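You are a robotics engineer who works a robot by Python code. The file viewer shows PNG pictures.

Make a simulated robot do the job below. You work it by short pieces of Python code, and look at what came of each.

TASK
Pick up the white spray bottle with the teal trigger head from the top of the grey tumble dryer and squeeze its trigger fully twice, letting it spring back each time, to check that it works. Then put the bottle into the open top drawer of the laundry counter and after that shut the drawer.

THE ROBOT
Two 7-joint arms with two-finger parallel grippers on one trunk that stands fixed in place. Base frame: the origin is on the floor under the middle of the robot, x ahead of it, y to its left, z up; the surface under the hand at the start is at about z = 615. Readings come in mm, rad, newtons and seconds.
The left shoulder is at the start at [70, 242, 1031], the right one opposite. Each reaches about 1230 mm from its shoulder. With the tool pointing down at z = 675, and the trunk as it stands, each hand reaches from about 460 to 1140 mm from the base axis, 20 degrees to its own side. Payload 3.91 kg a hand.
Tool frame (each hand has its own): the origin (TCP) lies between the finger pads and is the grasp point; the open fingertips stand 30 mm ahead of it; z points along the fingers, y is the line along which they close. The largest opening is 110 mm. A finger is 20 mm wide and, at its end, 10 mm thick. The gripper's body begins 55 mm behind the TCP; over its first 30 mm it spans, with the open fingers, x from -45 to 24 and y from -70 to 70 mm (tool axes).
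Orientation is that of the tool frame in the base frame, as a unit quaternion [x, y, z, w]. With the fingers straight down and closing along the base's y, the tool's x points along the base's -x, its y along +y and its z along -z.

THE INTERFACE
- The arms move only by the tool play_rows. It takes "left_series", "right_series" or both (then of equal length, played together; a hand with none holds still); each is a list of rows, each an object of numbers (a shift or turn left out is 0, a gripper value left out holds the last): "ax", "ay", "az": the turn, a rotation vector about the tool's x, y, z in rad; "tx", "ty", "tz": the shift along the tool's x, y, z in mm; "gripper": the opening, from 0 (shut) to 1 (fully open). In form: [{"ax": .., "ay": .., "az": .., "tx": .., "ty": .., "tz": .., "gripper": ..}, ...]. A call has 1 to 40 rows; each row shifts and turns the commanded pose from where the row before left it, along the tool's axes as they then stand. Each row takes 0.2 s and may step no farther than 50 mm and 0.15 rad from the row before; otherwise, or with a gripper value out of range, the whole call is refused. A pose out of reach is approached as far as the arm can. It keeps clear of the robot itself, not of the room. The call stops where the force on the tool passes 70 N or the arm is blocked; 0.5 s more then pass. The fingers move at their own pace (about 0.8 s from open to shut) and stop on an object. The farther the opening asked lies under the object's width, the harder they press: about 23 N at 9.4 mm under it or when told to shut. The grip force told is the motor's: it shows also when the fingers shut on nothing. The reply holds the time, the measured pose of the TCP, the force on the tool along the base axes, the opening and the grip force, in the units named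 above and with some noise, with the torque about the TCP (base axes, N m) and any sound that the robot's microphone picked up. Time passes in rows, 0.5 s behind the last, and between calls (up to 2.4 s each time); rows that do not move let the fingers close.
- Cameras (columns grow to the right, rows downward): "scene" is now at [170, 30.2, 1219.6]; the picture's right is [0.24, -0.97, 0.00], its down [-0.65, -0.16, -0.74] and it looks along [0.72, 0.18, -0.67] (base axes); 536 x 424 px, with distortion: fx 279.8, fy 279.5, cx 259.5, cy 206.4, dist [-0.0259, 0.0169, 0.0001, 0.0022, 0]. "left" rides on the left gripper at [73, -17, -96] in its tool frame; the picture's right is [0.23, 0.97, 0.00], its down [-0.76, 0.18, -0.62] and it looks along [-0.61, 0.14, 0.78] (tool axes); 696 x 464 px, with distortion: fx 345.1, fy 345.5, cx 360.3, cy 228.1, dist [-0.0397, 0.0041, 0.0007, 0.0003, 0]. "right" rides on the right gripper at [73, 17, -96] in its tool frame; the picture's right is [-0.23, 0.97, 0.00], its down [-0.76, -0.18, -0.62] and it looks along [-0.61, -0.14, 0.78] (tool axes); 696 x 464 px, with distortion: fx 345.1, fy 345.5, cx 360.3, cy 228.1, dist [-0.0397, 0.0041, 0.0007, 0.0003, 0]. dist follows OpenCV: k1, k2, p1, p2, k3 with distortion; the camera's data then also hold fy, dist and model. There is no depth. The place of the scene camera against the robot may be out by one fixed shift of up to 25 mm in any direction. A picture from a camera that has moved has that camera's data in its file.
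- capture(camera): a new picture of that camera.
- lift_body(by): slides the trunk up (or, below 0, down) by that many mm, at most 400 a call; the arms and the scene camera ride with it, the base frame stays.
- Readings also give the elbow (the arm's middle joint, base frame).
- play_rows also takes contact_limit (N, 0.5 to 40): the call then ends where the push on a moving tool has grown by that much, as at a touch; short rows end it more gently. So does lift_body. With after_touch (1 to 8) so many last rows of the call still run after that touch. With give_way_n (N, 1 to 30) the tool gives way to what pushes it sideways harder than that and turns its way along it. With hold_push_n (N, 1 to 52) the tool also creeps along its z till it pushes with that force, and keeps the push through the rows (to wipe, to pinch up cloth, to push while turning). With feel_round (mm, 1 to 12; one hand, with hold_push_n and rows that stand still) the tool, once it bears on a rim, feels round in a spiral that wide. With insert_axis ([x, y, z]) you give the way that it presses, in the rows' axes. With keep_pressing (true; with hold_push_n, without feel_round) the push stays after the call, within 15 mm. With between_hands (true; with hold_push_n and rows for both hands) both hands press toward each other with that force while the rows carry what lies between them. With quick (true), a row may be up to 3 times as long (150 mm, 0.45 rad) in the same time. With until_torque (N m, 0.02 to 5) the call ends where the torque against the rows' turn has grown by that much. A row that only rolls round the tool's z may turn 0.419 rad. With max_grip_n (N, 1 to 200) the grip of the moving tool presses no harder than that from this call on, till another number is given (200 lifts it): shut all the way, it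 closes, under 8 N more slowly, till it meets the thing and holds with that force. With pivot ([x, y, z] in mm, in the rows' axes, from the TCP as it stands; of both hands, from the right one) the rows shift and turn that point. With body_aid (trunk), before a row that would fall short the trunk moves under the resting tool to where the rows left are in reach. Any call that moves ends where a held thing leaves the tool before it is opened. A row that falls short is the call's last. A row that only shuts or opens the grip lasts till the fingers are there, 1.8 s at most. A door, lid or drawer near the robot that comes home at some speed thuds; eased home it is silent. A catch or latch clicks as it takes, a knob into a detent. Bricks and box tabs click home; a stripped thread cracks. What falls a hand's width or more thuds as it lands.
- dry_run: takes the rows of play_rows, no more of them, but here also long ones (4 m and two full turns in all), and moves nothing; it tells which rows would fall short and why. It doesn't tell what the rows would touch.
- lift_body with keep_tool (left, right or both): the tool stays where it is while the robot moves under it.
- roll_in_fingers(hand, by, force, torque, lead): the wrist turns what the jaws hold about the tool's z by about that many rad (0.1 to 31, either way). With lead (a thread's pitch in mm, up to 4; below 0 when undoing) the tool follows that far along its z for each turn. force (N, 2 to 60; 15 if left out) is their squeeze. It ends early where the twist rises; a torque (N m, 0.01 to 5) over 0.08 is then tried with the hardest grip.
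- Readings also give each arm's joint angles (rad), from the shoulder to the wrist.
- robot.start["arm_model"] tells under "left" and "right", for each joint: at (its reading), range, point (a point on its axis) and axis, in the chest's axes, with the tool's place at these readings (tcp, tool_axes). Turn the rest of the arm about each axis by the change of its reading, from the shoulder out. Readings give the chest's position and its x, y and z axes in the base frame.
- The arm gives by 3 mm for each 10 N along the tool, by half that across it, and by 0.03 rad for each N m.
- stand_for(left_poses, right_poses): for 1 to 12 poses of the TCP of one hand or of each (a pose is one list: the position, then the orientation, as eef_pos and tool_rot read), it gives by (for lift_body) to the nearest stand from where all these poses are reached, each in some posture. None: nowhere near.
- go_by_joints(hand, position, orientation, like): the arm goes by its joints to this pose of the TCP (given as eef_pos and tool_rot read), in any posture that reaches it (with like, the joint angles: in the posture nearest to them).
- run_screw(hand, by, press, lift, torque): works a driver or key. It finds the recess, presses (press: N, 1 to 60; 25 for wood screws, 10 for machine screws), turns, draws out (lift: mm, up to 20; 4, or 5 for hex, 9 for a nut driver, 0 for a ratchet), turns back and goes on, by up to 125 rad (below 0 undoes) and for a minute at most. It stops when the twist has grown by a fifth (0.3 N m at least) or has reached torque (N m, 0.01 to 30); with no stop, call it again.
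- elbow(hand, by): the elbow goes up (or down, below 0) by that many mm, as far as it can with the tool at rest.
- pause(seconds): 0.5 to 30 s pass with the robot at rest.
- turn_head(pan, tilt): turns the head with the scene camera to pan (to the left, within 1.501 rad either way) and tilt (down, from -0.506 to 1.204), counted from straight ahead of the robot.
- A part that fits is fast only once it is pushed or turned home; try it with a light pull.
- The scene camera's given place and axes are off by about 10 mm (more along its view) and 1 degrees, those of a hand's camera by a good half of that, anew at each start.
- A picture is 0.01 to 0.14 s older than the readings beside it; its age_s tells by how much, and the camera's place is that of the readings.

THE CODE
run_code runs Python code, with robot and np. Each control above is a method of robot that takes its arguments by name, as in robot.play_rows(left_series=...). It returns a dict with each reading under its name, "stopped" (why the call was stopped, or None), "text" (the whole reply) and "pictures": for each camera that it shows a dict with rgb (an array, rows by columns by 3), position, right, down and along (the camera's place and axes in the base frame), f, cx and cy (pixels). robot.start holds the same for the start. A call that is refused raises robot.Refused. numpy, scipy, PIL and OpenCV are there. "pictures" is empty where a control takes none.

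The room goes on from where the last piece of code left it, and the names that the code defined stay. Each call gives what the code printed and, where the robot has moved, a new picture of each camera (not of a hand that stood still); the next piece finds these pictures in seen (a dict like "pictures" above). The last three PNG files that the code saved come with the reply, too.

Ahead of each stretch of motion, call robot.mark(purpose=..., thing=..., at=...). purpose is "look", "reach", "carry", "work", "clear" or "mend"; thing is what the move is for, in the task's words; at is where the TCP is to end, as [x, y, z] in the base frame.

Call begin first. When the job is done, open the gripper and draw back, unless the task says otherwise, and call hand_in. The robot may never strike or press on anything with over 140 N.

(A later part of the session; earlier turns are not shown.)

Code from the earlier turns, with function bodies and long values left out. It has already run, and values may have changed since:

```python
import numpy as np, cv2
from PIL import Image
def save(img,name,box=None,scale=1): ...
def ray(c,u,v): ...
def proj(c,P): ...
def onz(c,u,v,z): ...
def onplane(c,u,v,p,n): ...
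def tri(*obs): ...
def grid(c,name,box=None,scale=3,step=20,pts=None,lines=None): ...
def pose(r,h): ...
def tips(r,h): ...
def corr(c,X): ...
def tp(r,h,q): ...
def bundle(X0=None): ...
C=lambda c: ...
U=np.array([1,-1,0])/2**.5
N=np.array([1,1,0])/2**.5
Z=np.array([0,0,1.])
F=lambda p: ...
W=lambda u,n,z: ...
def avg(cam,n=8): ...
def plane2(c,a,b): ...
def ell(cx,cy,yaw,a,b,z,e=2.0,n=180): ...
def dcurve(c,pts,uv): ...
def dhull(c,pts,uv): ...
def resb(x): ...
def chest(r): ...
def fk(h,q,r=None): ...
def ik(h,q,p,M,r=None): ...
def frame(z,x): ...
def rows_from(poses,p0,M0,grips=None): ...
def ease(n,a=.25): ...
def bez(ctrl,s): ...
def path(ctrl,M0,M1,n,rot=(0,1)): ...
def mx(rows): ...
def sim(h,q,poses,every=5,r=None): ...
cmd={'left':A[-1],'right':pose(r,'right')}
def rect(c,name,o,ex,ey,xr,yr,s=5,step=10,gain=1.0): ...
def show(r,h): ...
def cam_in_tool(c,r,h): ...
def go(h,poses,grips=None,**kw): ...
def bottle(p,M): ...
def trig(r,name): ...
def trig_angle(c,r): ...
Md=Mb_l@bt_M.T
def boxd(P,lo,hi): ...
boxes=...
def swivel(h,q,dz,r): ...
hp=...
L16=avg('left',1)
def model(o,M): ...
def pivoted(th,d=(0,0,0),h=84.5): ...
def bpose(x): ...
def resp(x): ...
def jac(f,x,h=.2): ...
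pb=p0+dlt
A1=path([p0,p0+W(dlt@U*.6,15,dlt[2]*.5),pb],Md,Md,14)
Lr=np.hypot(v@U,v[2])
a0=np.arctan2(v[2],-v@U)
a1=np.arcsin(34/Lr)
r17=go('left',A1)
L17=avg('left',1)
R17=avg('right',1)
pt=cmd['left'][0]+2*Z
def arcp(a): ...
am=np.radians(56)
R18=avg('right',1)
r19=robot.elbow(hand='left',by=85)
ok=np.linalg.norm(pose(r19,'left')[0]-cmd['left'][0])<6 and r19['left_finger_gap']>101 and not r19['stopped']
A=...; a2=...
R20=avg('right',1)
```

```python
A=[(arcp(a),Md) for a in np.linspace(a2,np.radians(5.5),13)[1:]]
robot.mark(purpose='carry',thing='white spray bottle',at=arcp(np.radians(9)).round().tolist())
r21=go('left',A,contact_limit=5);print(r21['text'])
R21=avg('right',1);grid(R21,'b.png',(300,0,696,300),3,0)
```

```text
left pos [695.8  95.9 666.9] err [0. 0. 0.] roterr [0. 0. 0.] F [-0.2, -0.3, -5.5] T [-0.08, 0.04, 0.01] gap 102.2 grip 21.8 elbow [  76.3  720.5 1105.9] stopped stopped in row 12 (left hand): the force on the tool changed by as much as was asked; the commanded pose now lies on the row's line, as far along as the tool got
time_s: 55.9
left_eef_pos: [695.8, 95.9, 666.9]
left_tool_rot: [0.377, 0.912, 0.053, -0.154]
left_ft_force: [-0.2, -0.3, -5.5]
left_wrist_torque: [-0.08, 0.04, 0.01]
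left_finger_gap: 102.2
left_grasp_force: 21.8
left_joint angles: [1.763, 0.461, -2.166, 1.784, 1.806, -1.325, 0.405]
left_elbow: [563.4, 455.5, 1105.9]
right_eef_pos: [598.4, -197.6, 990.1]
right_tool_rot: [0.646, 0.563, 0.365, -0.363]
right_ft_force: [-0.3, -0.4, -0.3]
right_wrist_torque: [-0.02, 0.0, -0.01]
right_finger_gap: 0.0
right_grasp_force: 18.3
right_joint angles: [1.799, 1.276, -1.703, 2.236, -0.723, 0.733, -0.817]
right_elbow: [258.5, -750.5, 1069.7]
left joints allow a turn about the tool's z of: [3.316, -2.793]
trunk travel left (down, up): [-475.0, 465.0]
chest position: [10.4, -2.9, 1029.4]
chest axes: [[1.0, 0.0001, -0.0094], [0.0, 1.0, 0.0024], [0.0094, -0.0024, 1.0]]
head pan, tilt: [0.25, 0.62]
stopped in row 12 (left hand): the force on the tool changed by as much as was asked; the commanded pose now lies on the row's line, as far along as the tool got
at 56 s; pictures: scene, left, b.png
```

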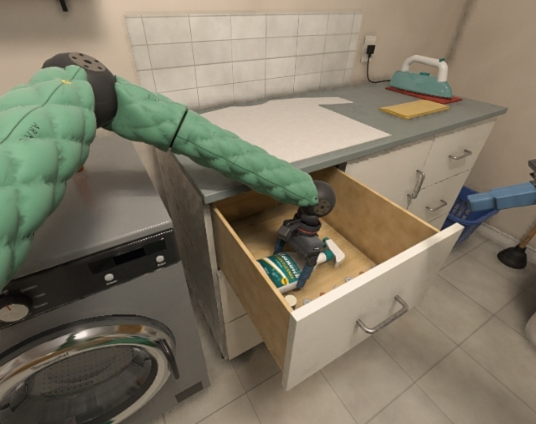

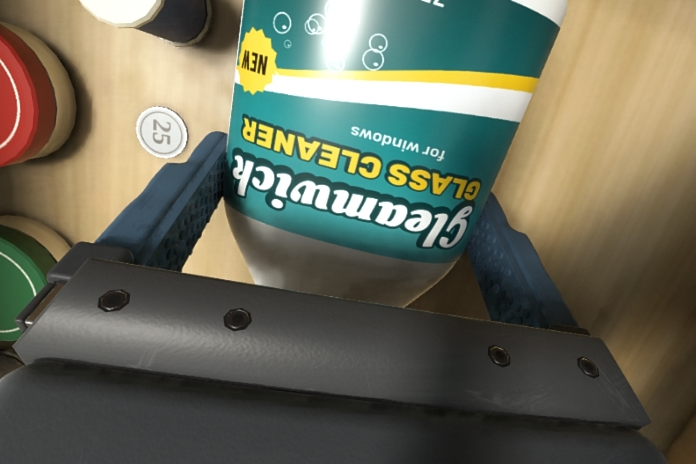

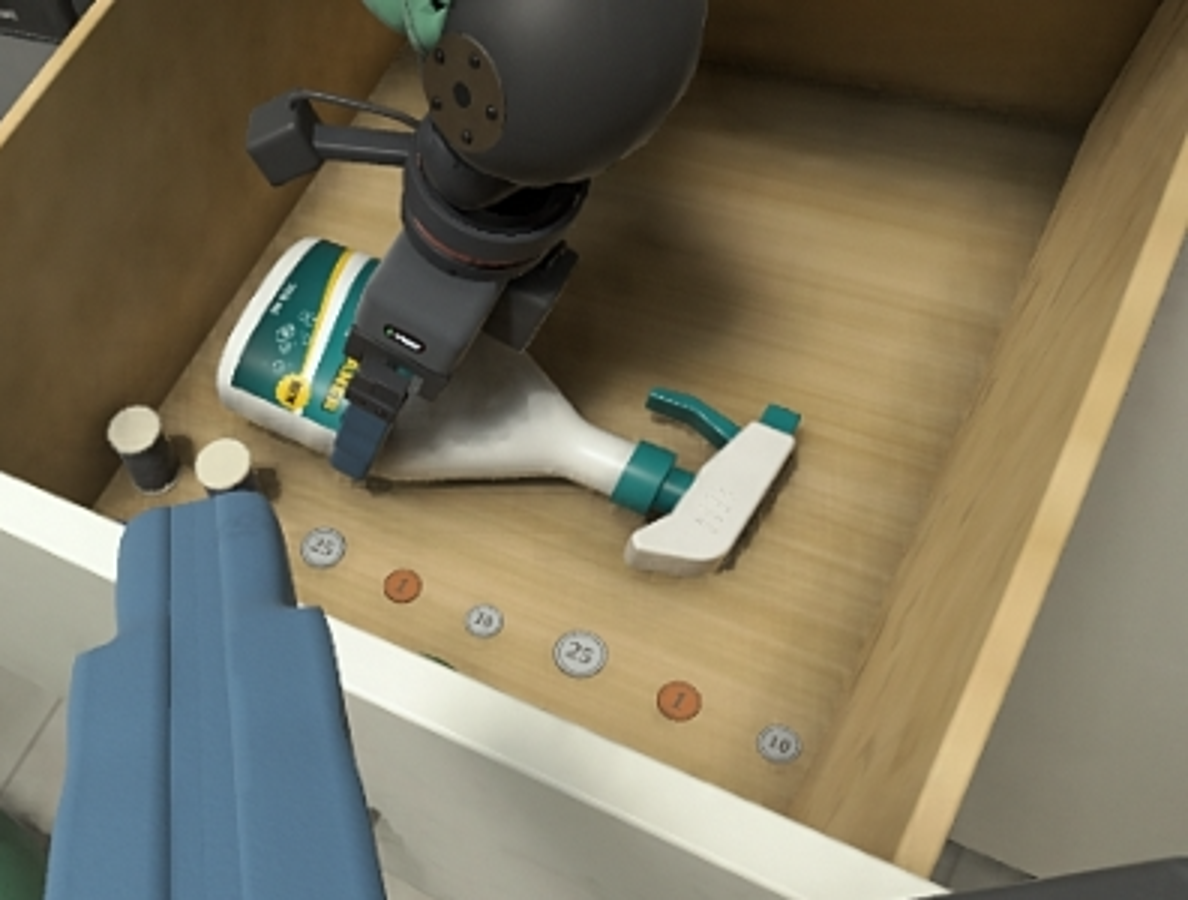

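```python
p0,M0=cmd['left']
pc=W(300,525,990)
robot.mark(purpose='clear',thing='white spray bottle',at=pc.round().tolist())
r22=go('left',[(p0-2*Z,M0),(p0-2*Z,M0)],[None,1.0])
print(r22['left_ft_force'])
if r22['left_finger_gap']>108 and np.linalg.norm(r22['left_ft_force'])<4:
    p1=cmd['left'][0]
    A=path([p1,p1+120*Z,p1+330*Z-15*N,pc],M0,M0,16);print(mx(rows_from(A,p1,M0)),[F(p) for p,M in A[:4]])
    print({k:float(min(boxd(p+hp@M.T,*b) for p,M in A)) for k,b in boxes.items()})
    r23=go('left',A)
R23=avg('right',1);grid(R23,'b.png',(300,0,696,300),3,0)
```

```text
left pos [695.4  95.2 665.7] err [-0.4 -0.7  0.8] roterr [0.001 0.002 0.   ] F [0.7, -0.5, 0.8] T [-0.01, -0.02, 0.02] gap 109.9 grip 0.0 elbow [  76.   718.8 1105. ] stopped None
[0.7, -0.5, 0.8]
(np.float64(36.7), np.float64(0.0)) [array([424.2, 559.8, 668.7]), array([424.2, 559.7, 680.3]), array([424.1, 559.4, 700.8]), array([423.6, 558.6, 731. ])]
{'counter': 26.0, 'dryer': 168.0, 'Lwall': 69.0, 'Rwall': 173.0, 'front': 133.0}
left pos [580.9 160.1 988.1] err [-2.5  1.  -1.9] roterr [-0.001 -0.002 -0.   ] F [-0.4, 0.2, 0.7] T [-0.03, -0.02, 0.02] gap 109.9 grip 0.0 elbow [-105.4  709.2 1267.9] stopped None
at 60 s; pictures: scene, left, b.png
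```

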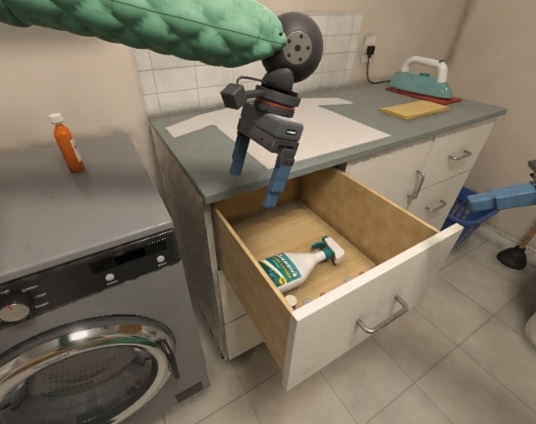

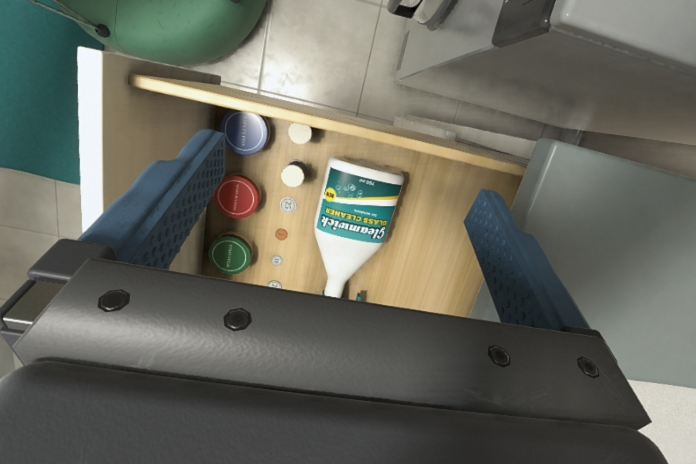

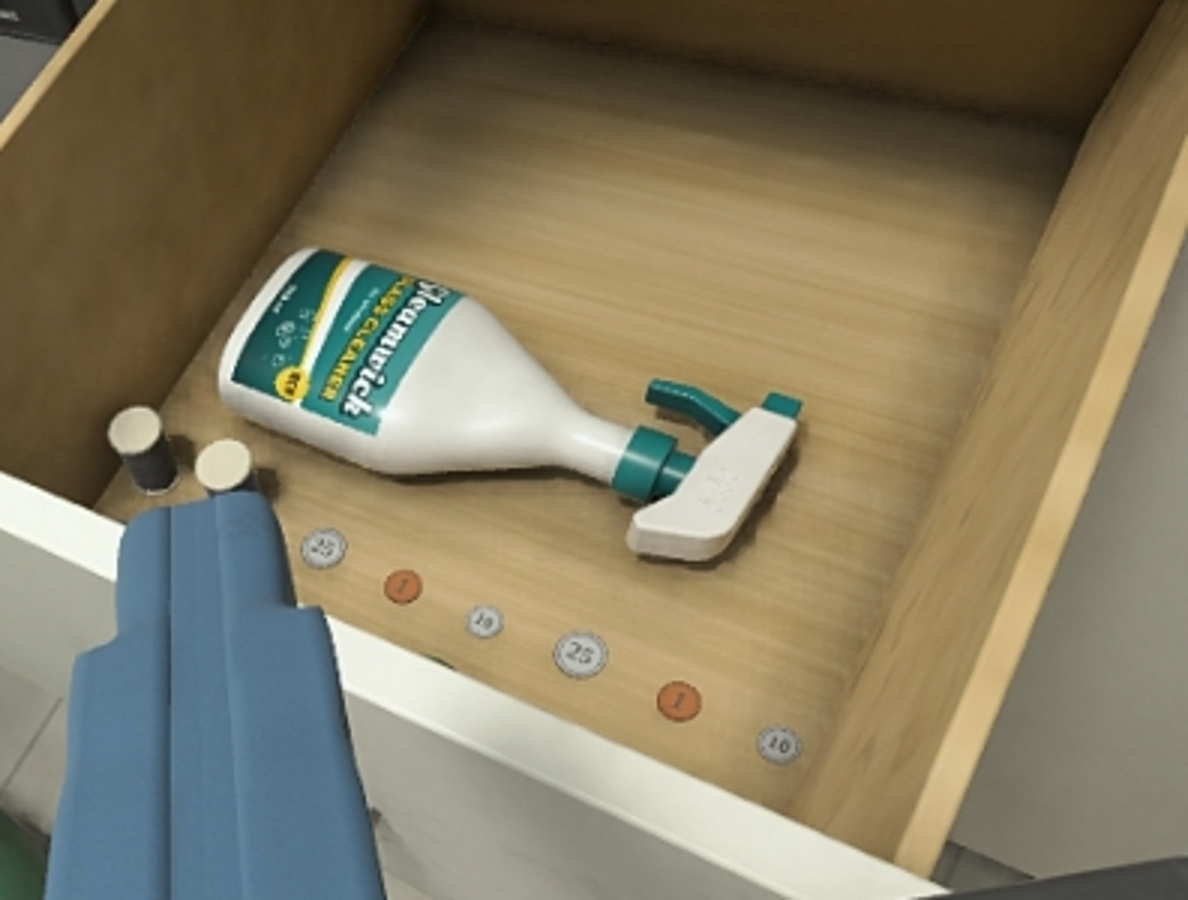

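```python
t=np.radians(33);w=np.radians(20)
Mp=frame((N*np.cos(w)-U*np.sin(w))*np.cos(t)-Z*np.sin(t),Z)
tipn=max((Mp@np.array([x,y,30]))@N for x in (-10,10) for y in (-10,10));print('tip ahead',tipn)
pp=W(488,332-tipn-16,782)
p0,M0=cmd['right']
A=path([p0,W(520,262,880),pp-25*N+10*Z,pp],M0,Mp,11)
hpR=np.array([(x,y,z) for x in (-45,24) for y in (-72,72) for z in (-55,-100)]+[(x,y,z) for x,z in ((73,-85),(103,-100)) for y in (35,0)]+[(x,y,30) for x in (-10,10) for y in (-10,10)],float)
print(mx(rows_from(A,p0,M0)),[boxd(p+hpR@M.T,*boxes['front']) for p,M in A],boxd(pp+368*N+hpR@Mp.T,*boxes['counter']))
d=robot.dry_run(right_series=rows_from(A+[(pp+190*N,Mp),(pp+380*N,Mp)],p0,M0))['text'];print(d)
if 'every row' in d:
    robot.mark(purpose='reach',thing='open top drawer',at=pp.round().tolist())
    r24=go('right',A)
```

```text
tip ahead 32.18091057427173
(np.float64(36.8), np.float64(0.041)) [np.float64(116.0), np.float64(97.0), np.float64(68.0), np.float64(46.0), np.float64(35.0), np.float64(34.0), np.float64(32.0), np.float64(28.0), np.float64(22.0), np.float64(18.0), np.float64(16.0)] 28.0
every row is in reach
right pos [ 546.2 -144.1  783.1] err [0.4 0.3 1.1] roterr [0.001 0.006 0.004] F [0.3, 0.1, -0.7] T [-0.03, 0.0, -0.04] gap 0.0 grip 18.3 elbow [ 726.6 -314.2 1018. ] stopped None
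at 64 s; pictures: scene, right
```

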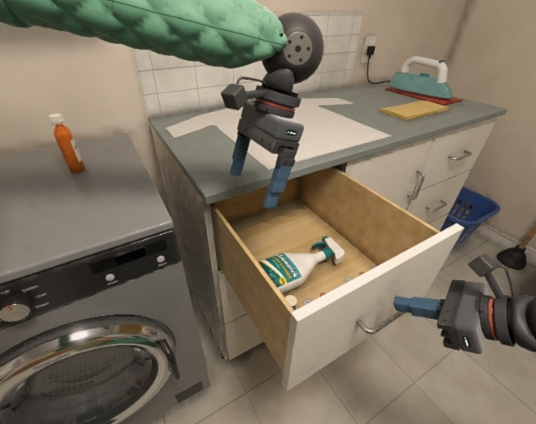

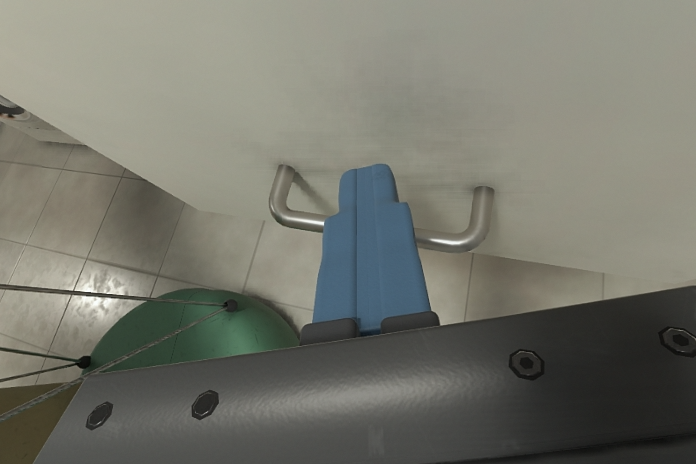

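```python
steps=np.array([3,5,5,5,5,7,11,15,19]+[22]*9+[19,16,12,8,5,3],float);print(steps.sum())
robot.mark(purpose='work',thing='open top drawer',at=(pp+367*N).round().tolist())
A=[(pp+d*N,Mp) for d in np.cumsum(steps)]
r25=go('right',A)
L25=avg('left',1);grid(L25,'a.png',None,1.6,0)
```

```text
336.0
right pos [783.1  93.6 784.9] err [-0.2  0.4  2.9] roterr [-0.     0.004 -0.001] F [-1.5, -3.5, 1.5] T [0.0, -0.04, -0.03] gap 0.0 grip 17.9 elbow [ 743.5   25.5 1020. ] stopped None
at 69 s; pictures: scene, right, a.png
```

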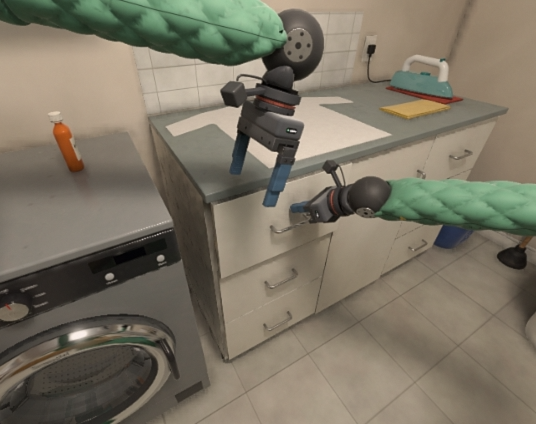

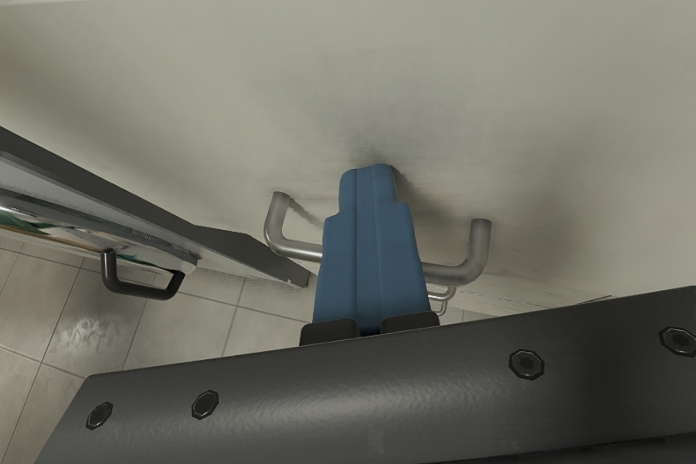

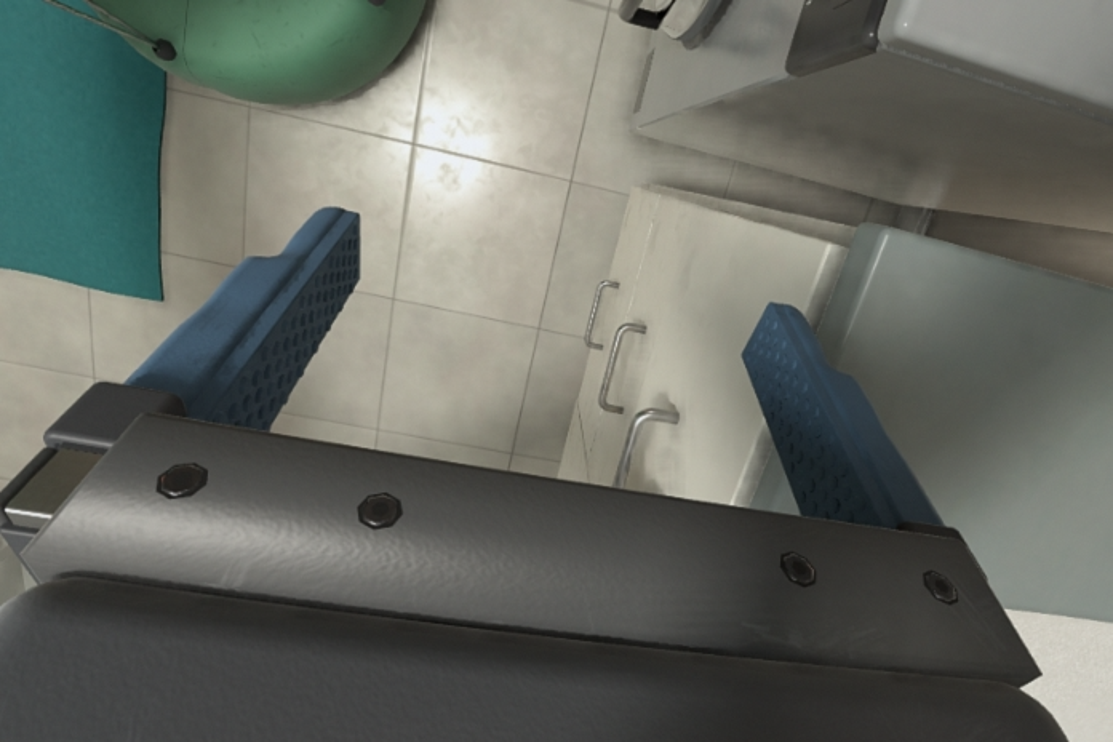

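```python
p0=cmd['right'][0]
A=[(p0+d*N,Mp) for d in np.cumsum([4,4,4,4,4,3,3,3,3,3,3,3,3])]
r26=go('right',A,contact_limit=12);print(F(pose(r26,'right')[0]),pose(r26,'right')[0]@N+tipn)
grid(avg('scene',1),'a.png',(190,150,420,370),5,0)
```

```text
right pos [797.5 107.5 782.6] err [0. 0. 0.] roterr [0. 0. 0.] F [-2.5, -2.7, -1.1] T [-0.06, 0.04, -0.03] gap 0.0 grip 18.2 elbow [ 734.3   43.1 1024.9] stopped stopped in row 8 (right hand): the force on the tool changed by as much as was asked; the commanded pose now lies on the row's line, as far along as the tool got
heard: click
[487.9 639.9 782.6] 672.1125475480972
at 71 s; pictures: scene, right, a.png
```

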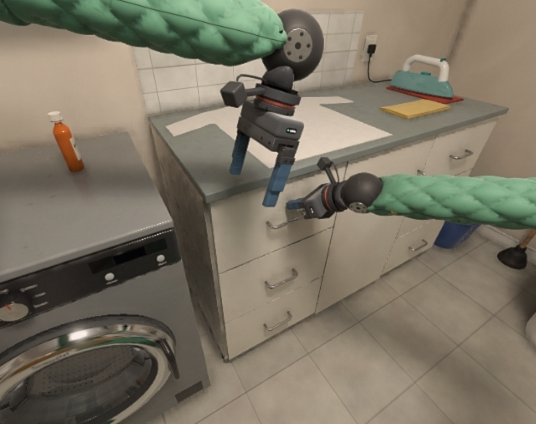

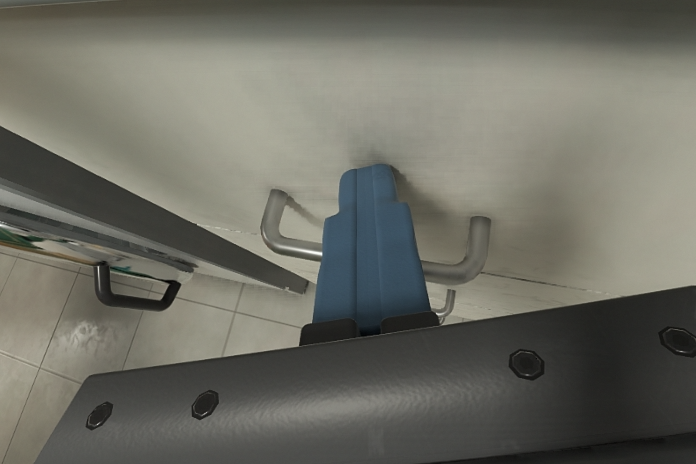

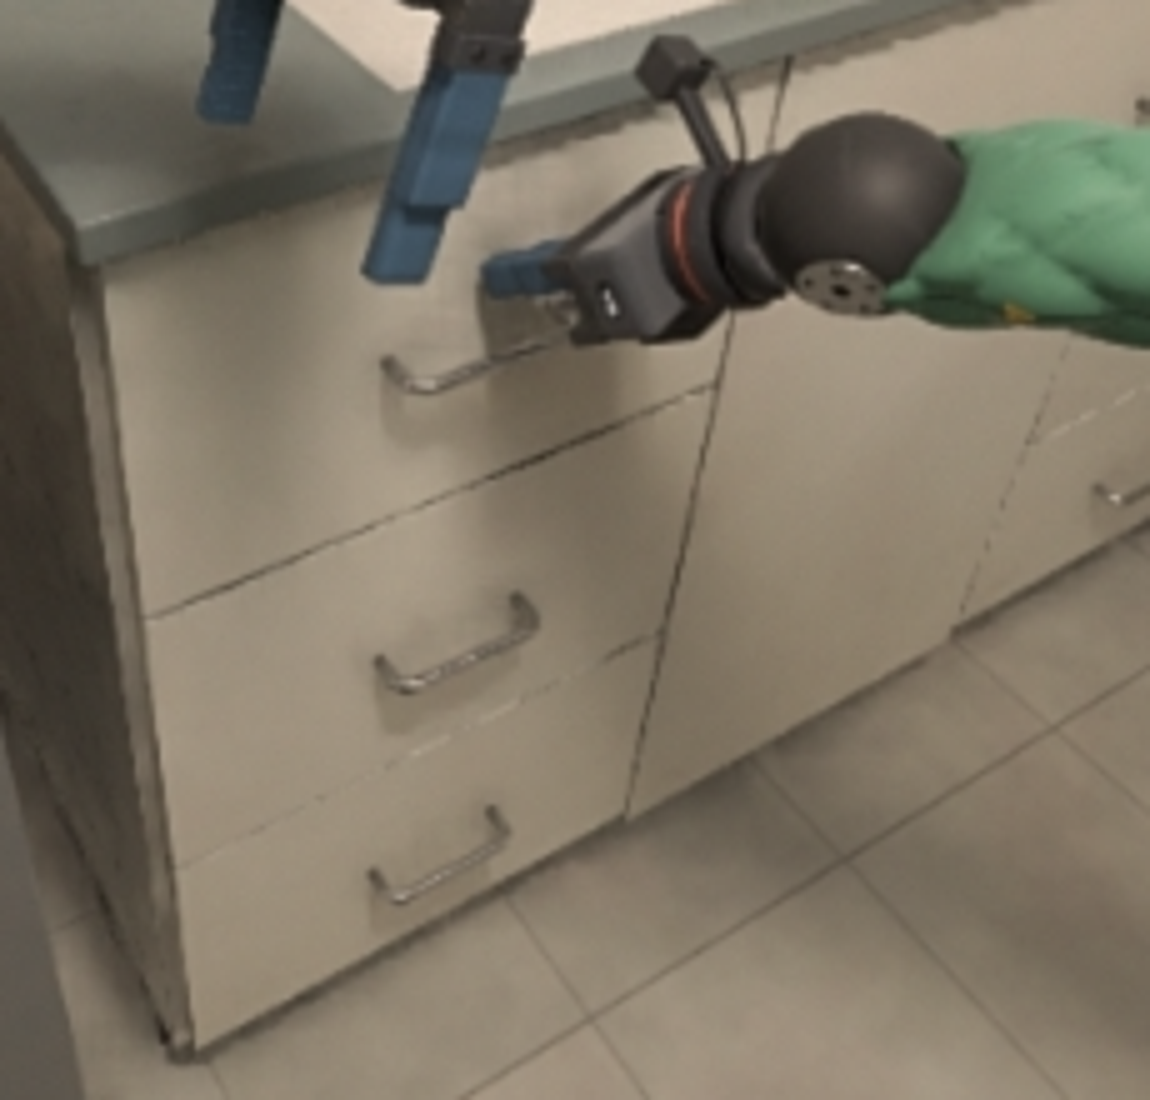

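```python
p0,M0=cmd['right'];pe=p0-150*N+40*U+70*Z
robot.mark(purpose='clear',thing='top drawer',at=pe.round().tolist())
A=path([p0,p0-60*N,pe],M0,M0,9)
r27=go('right',A,[None]*3+[1.0]+[None]*5)
grid(avg('scene',1),'a.png',None,2.4,0)
grid(avg('left',1),'b.png',(330,80,600,340),4,0)
```

```text
right pos [719.8 -25.3 851.3] err [ 0.1  1.6 -1.3] roterr [-0.001  0.004 -0.002] F [0.2, -0.6, 0.1] T [0.0, -0.03, 0.04] gap 109.7 grip 0.2 elbow [ 761.8 -117.3 1080.7] stopped None
at 73 s; pictures: scene, right, a.png, b.png
```

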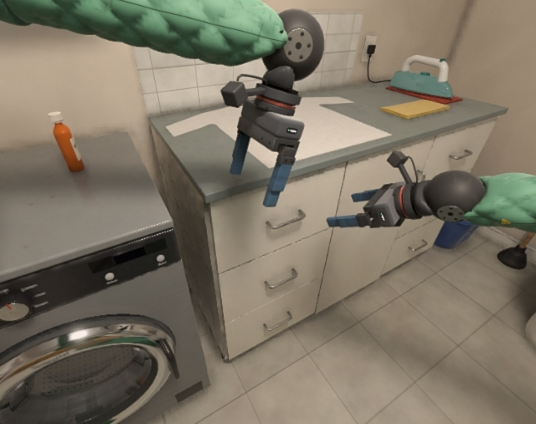

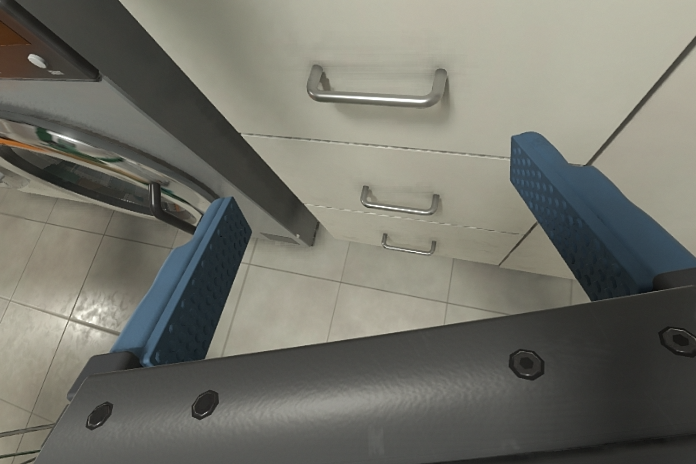

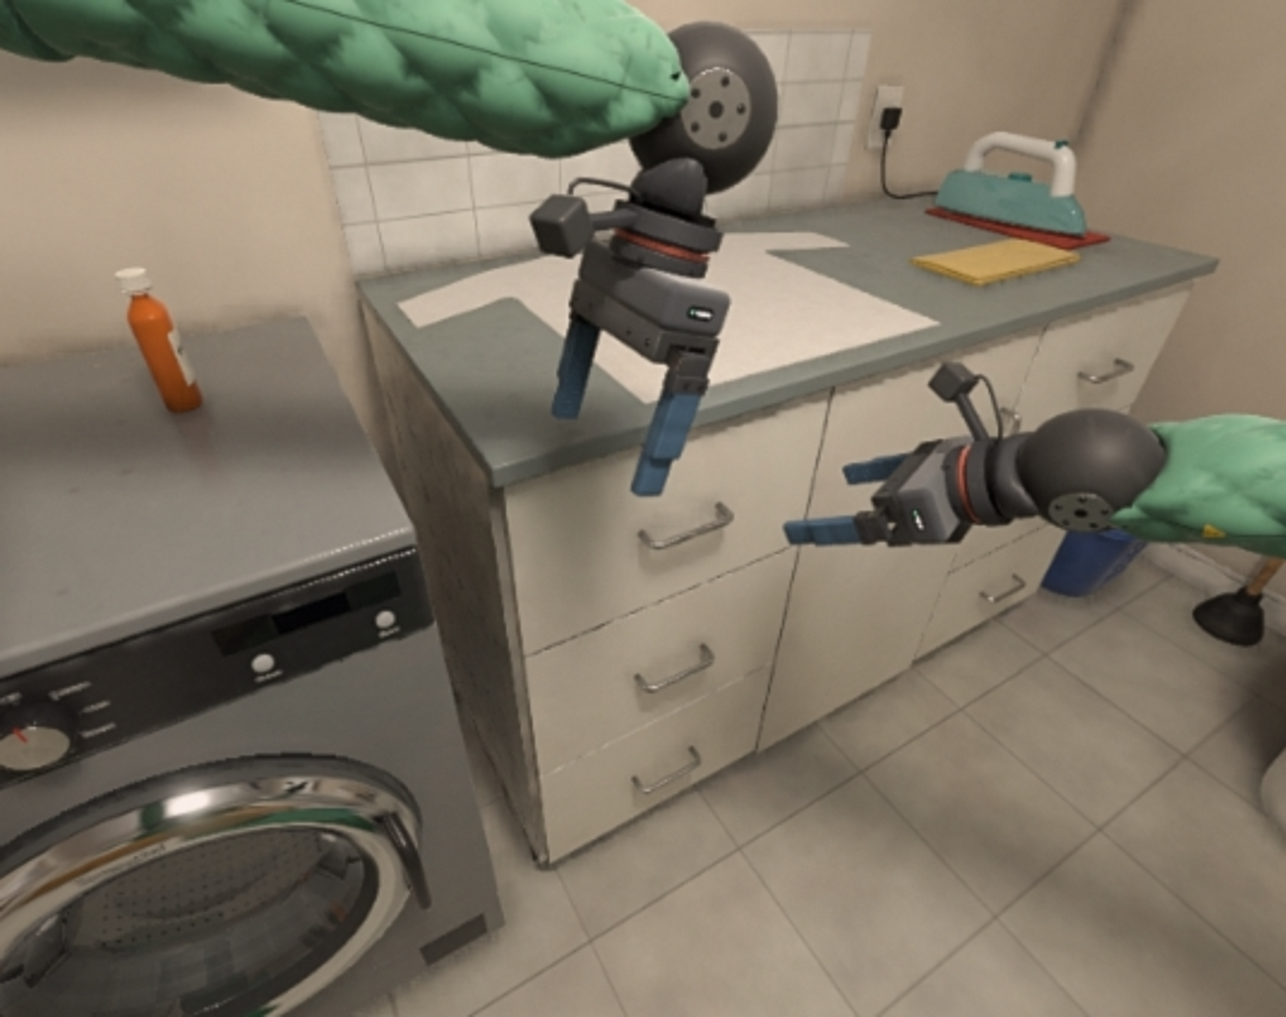

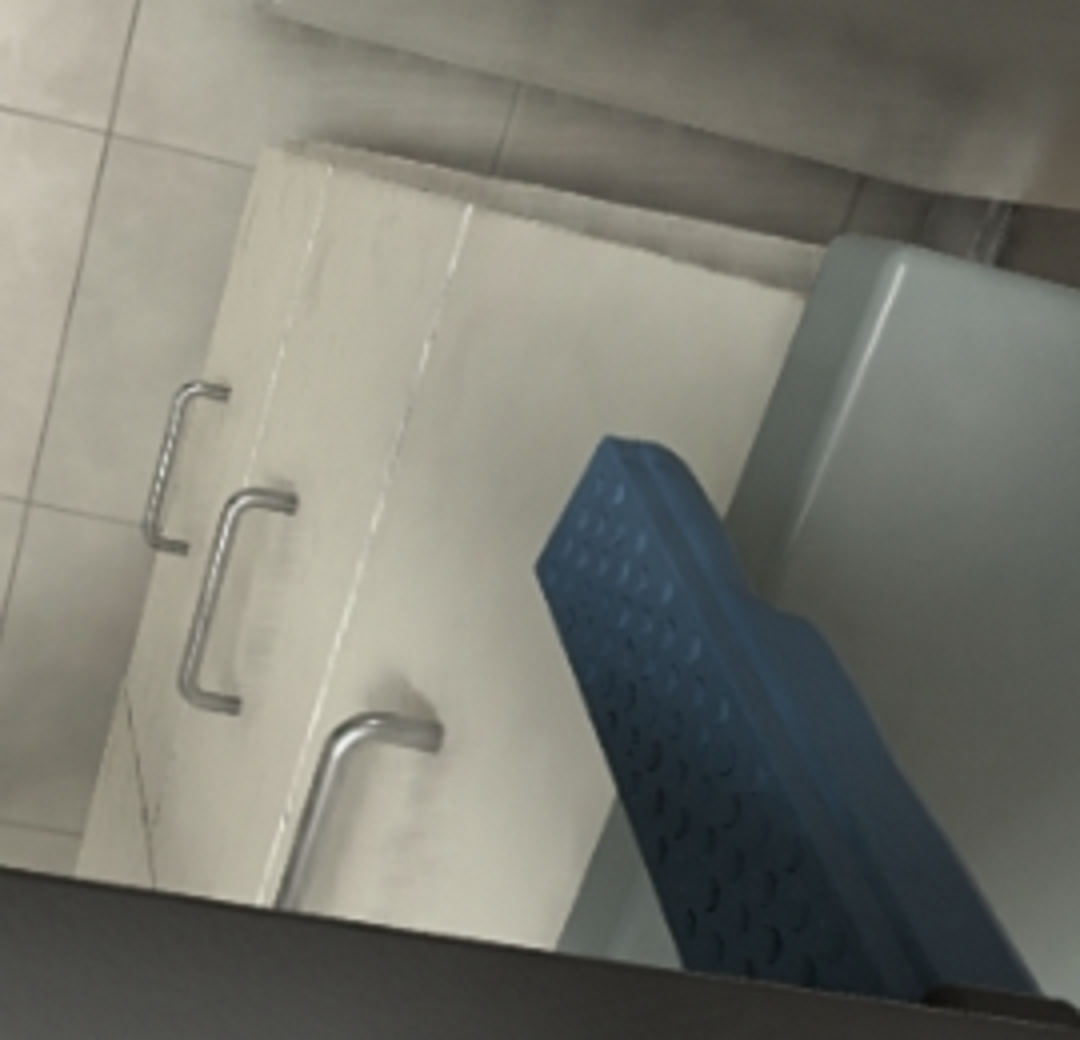

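Request:
hand_in()

```text
Handed in.
```

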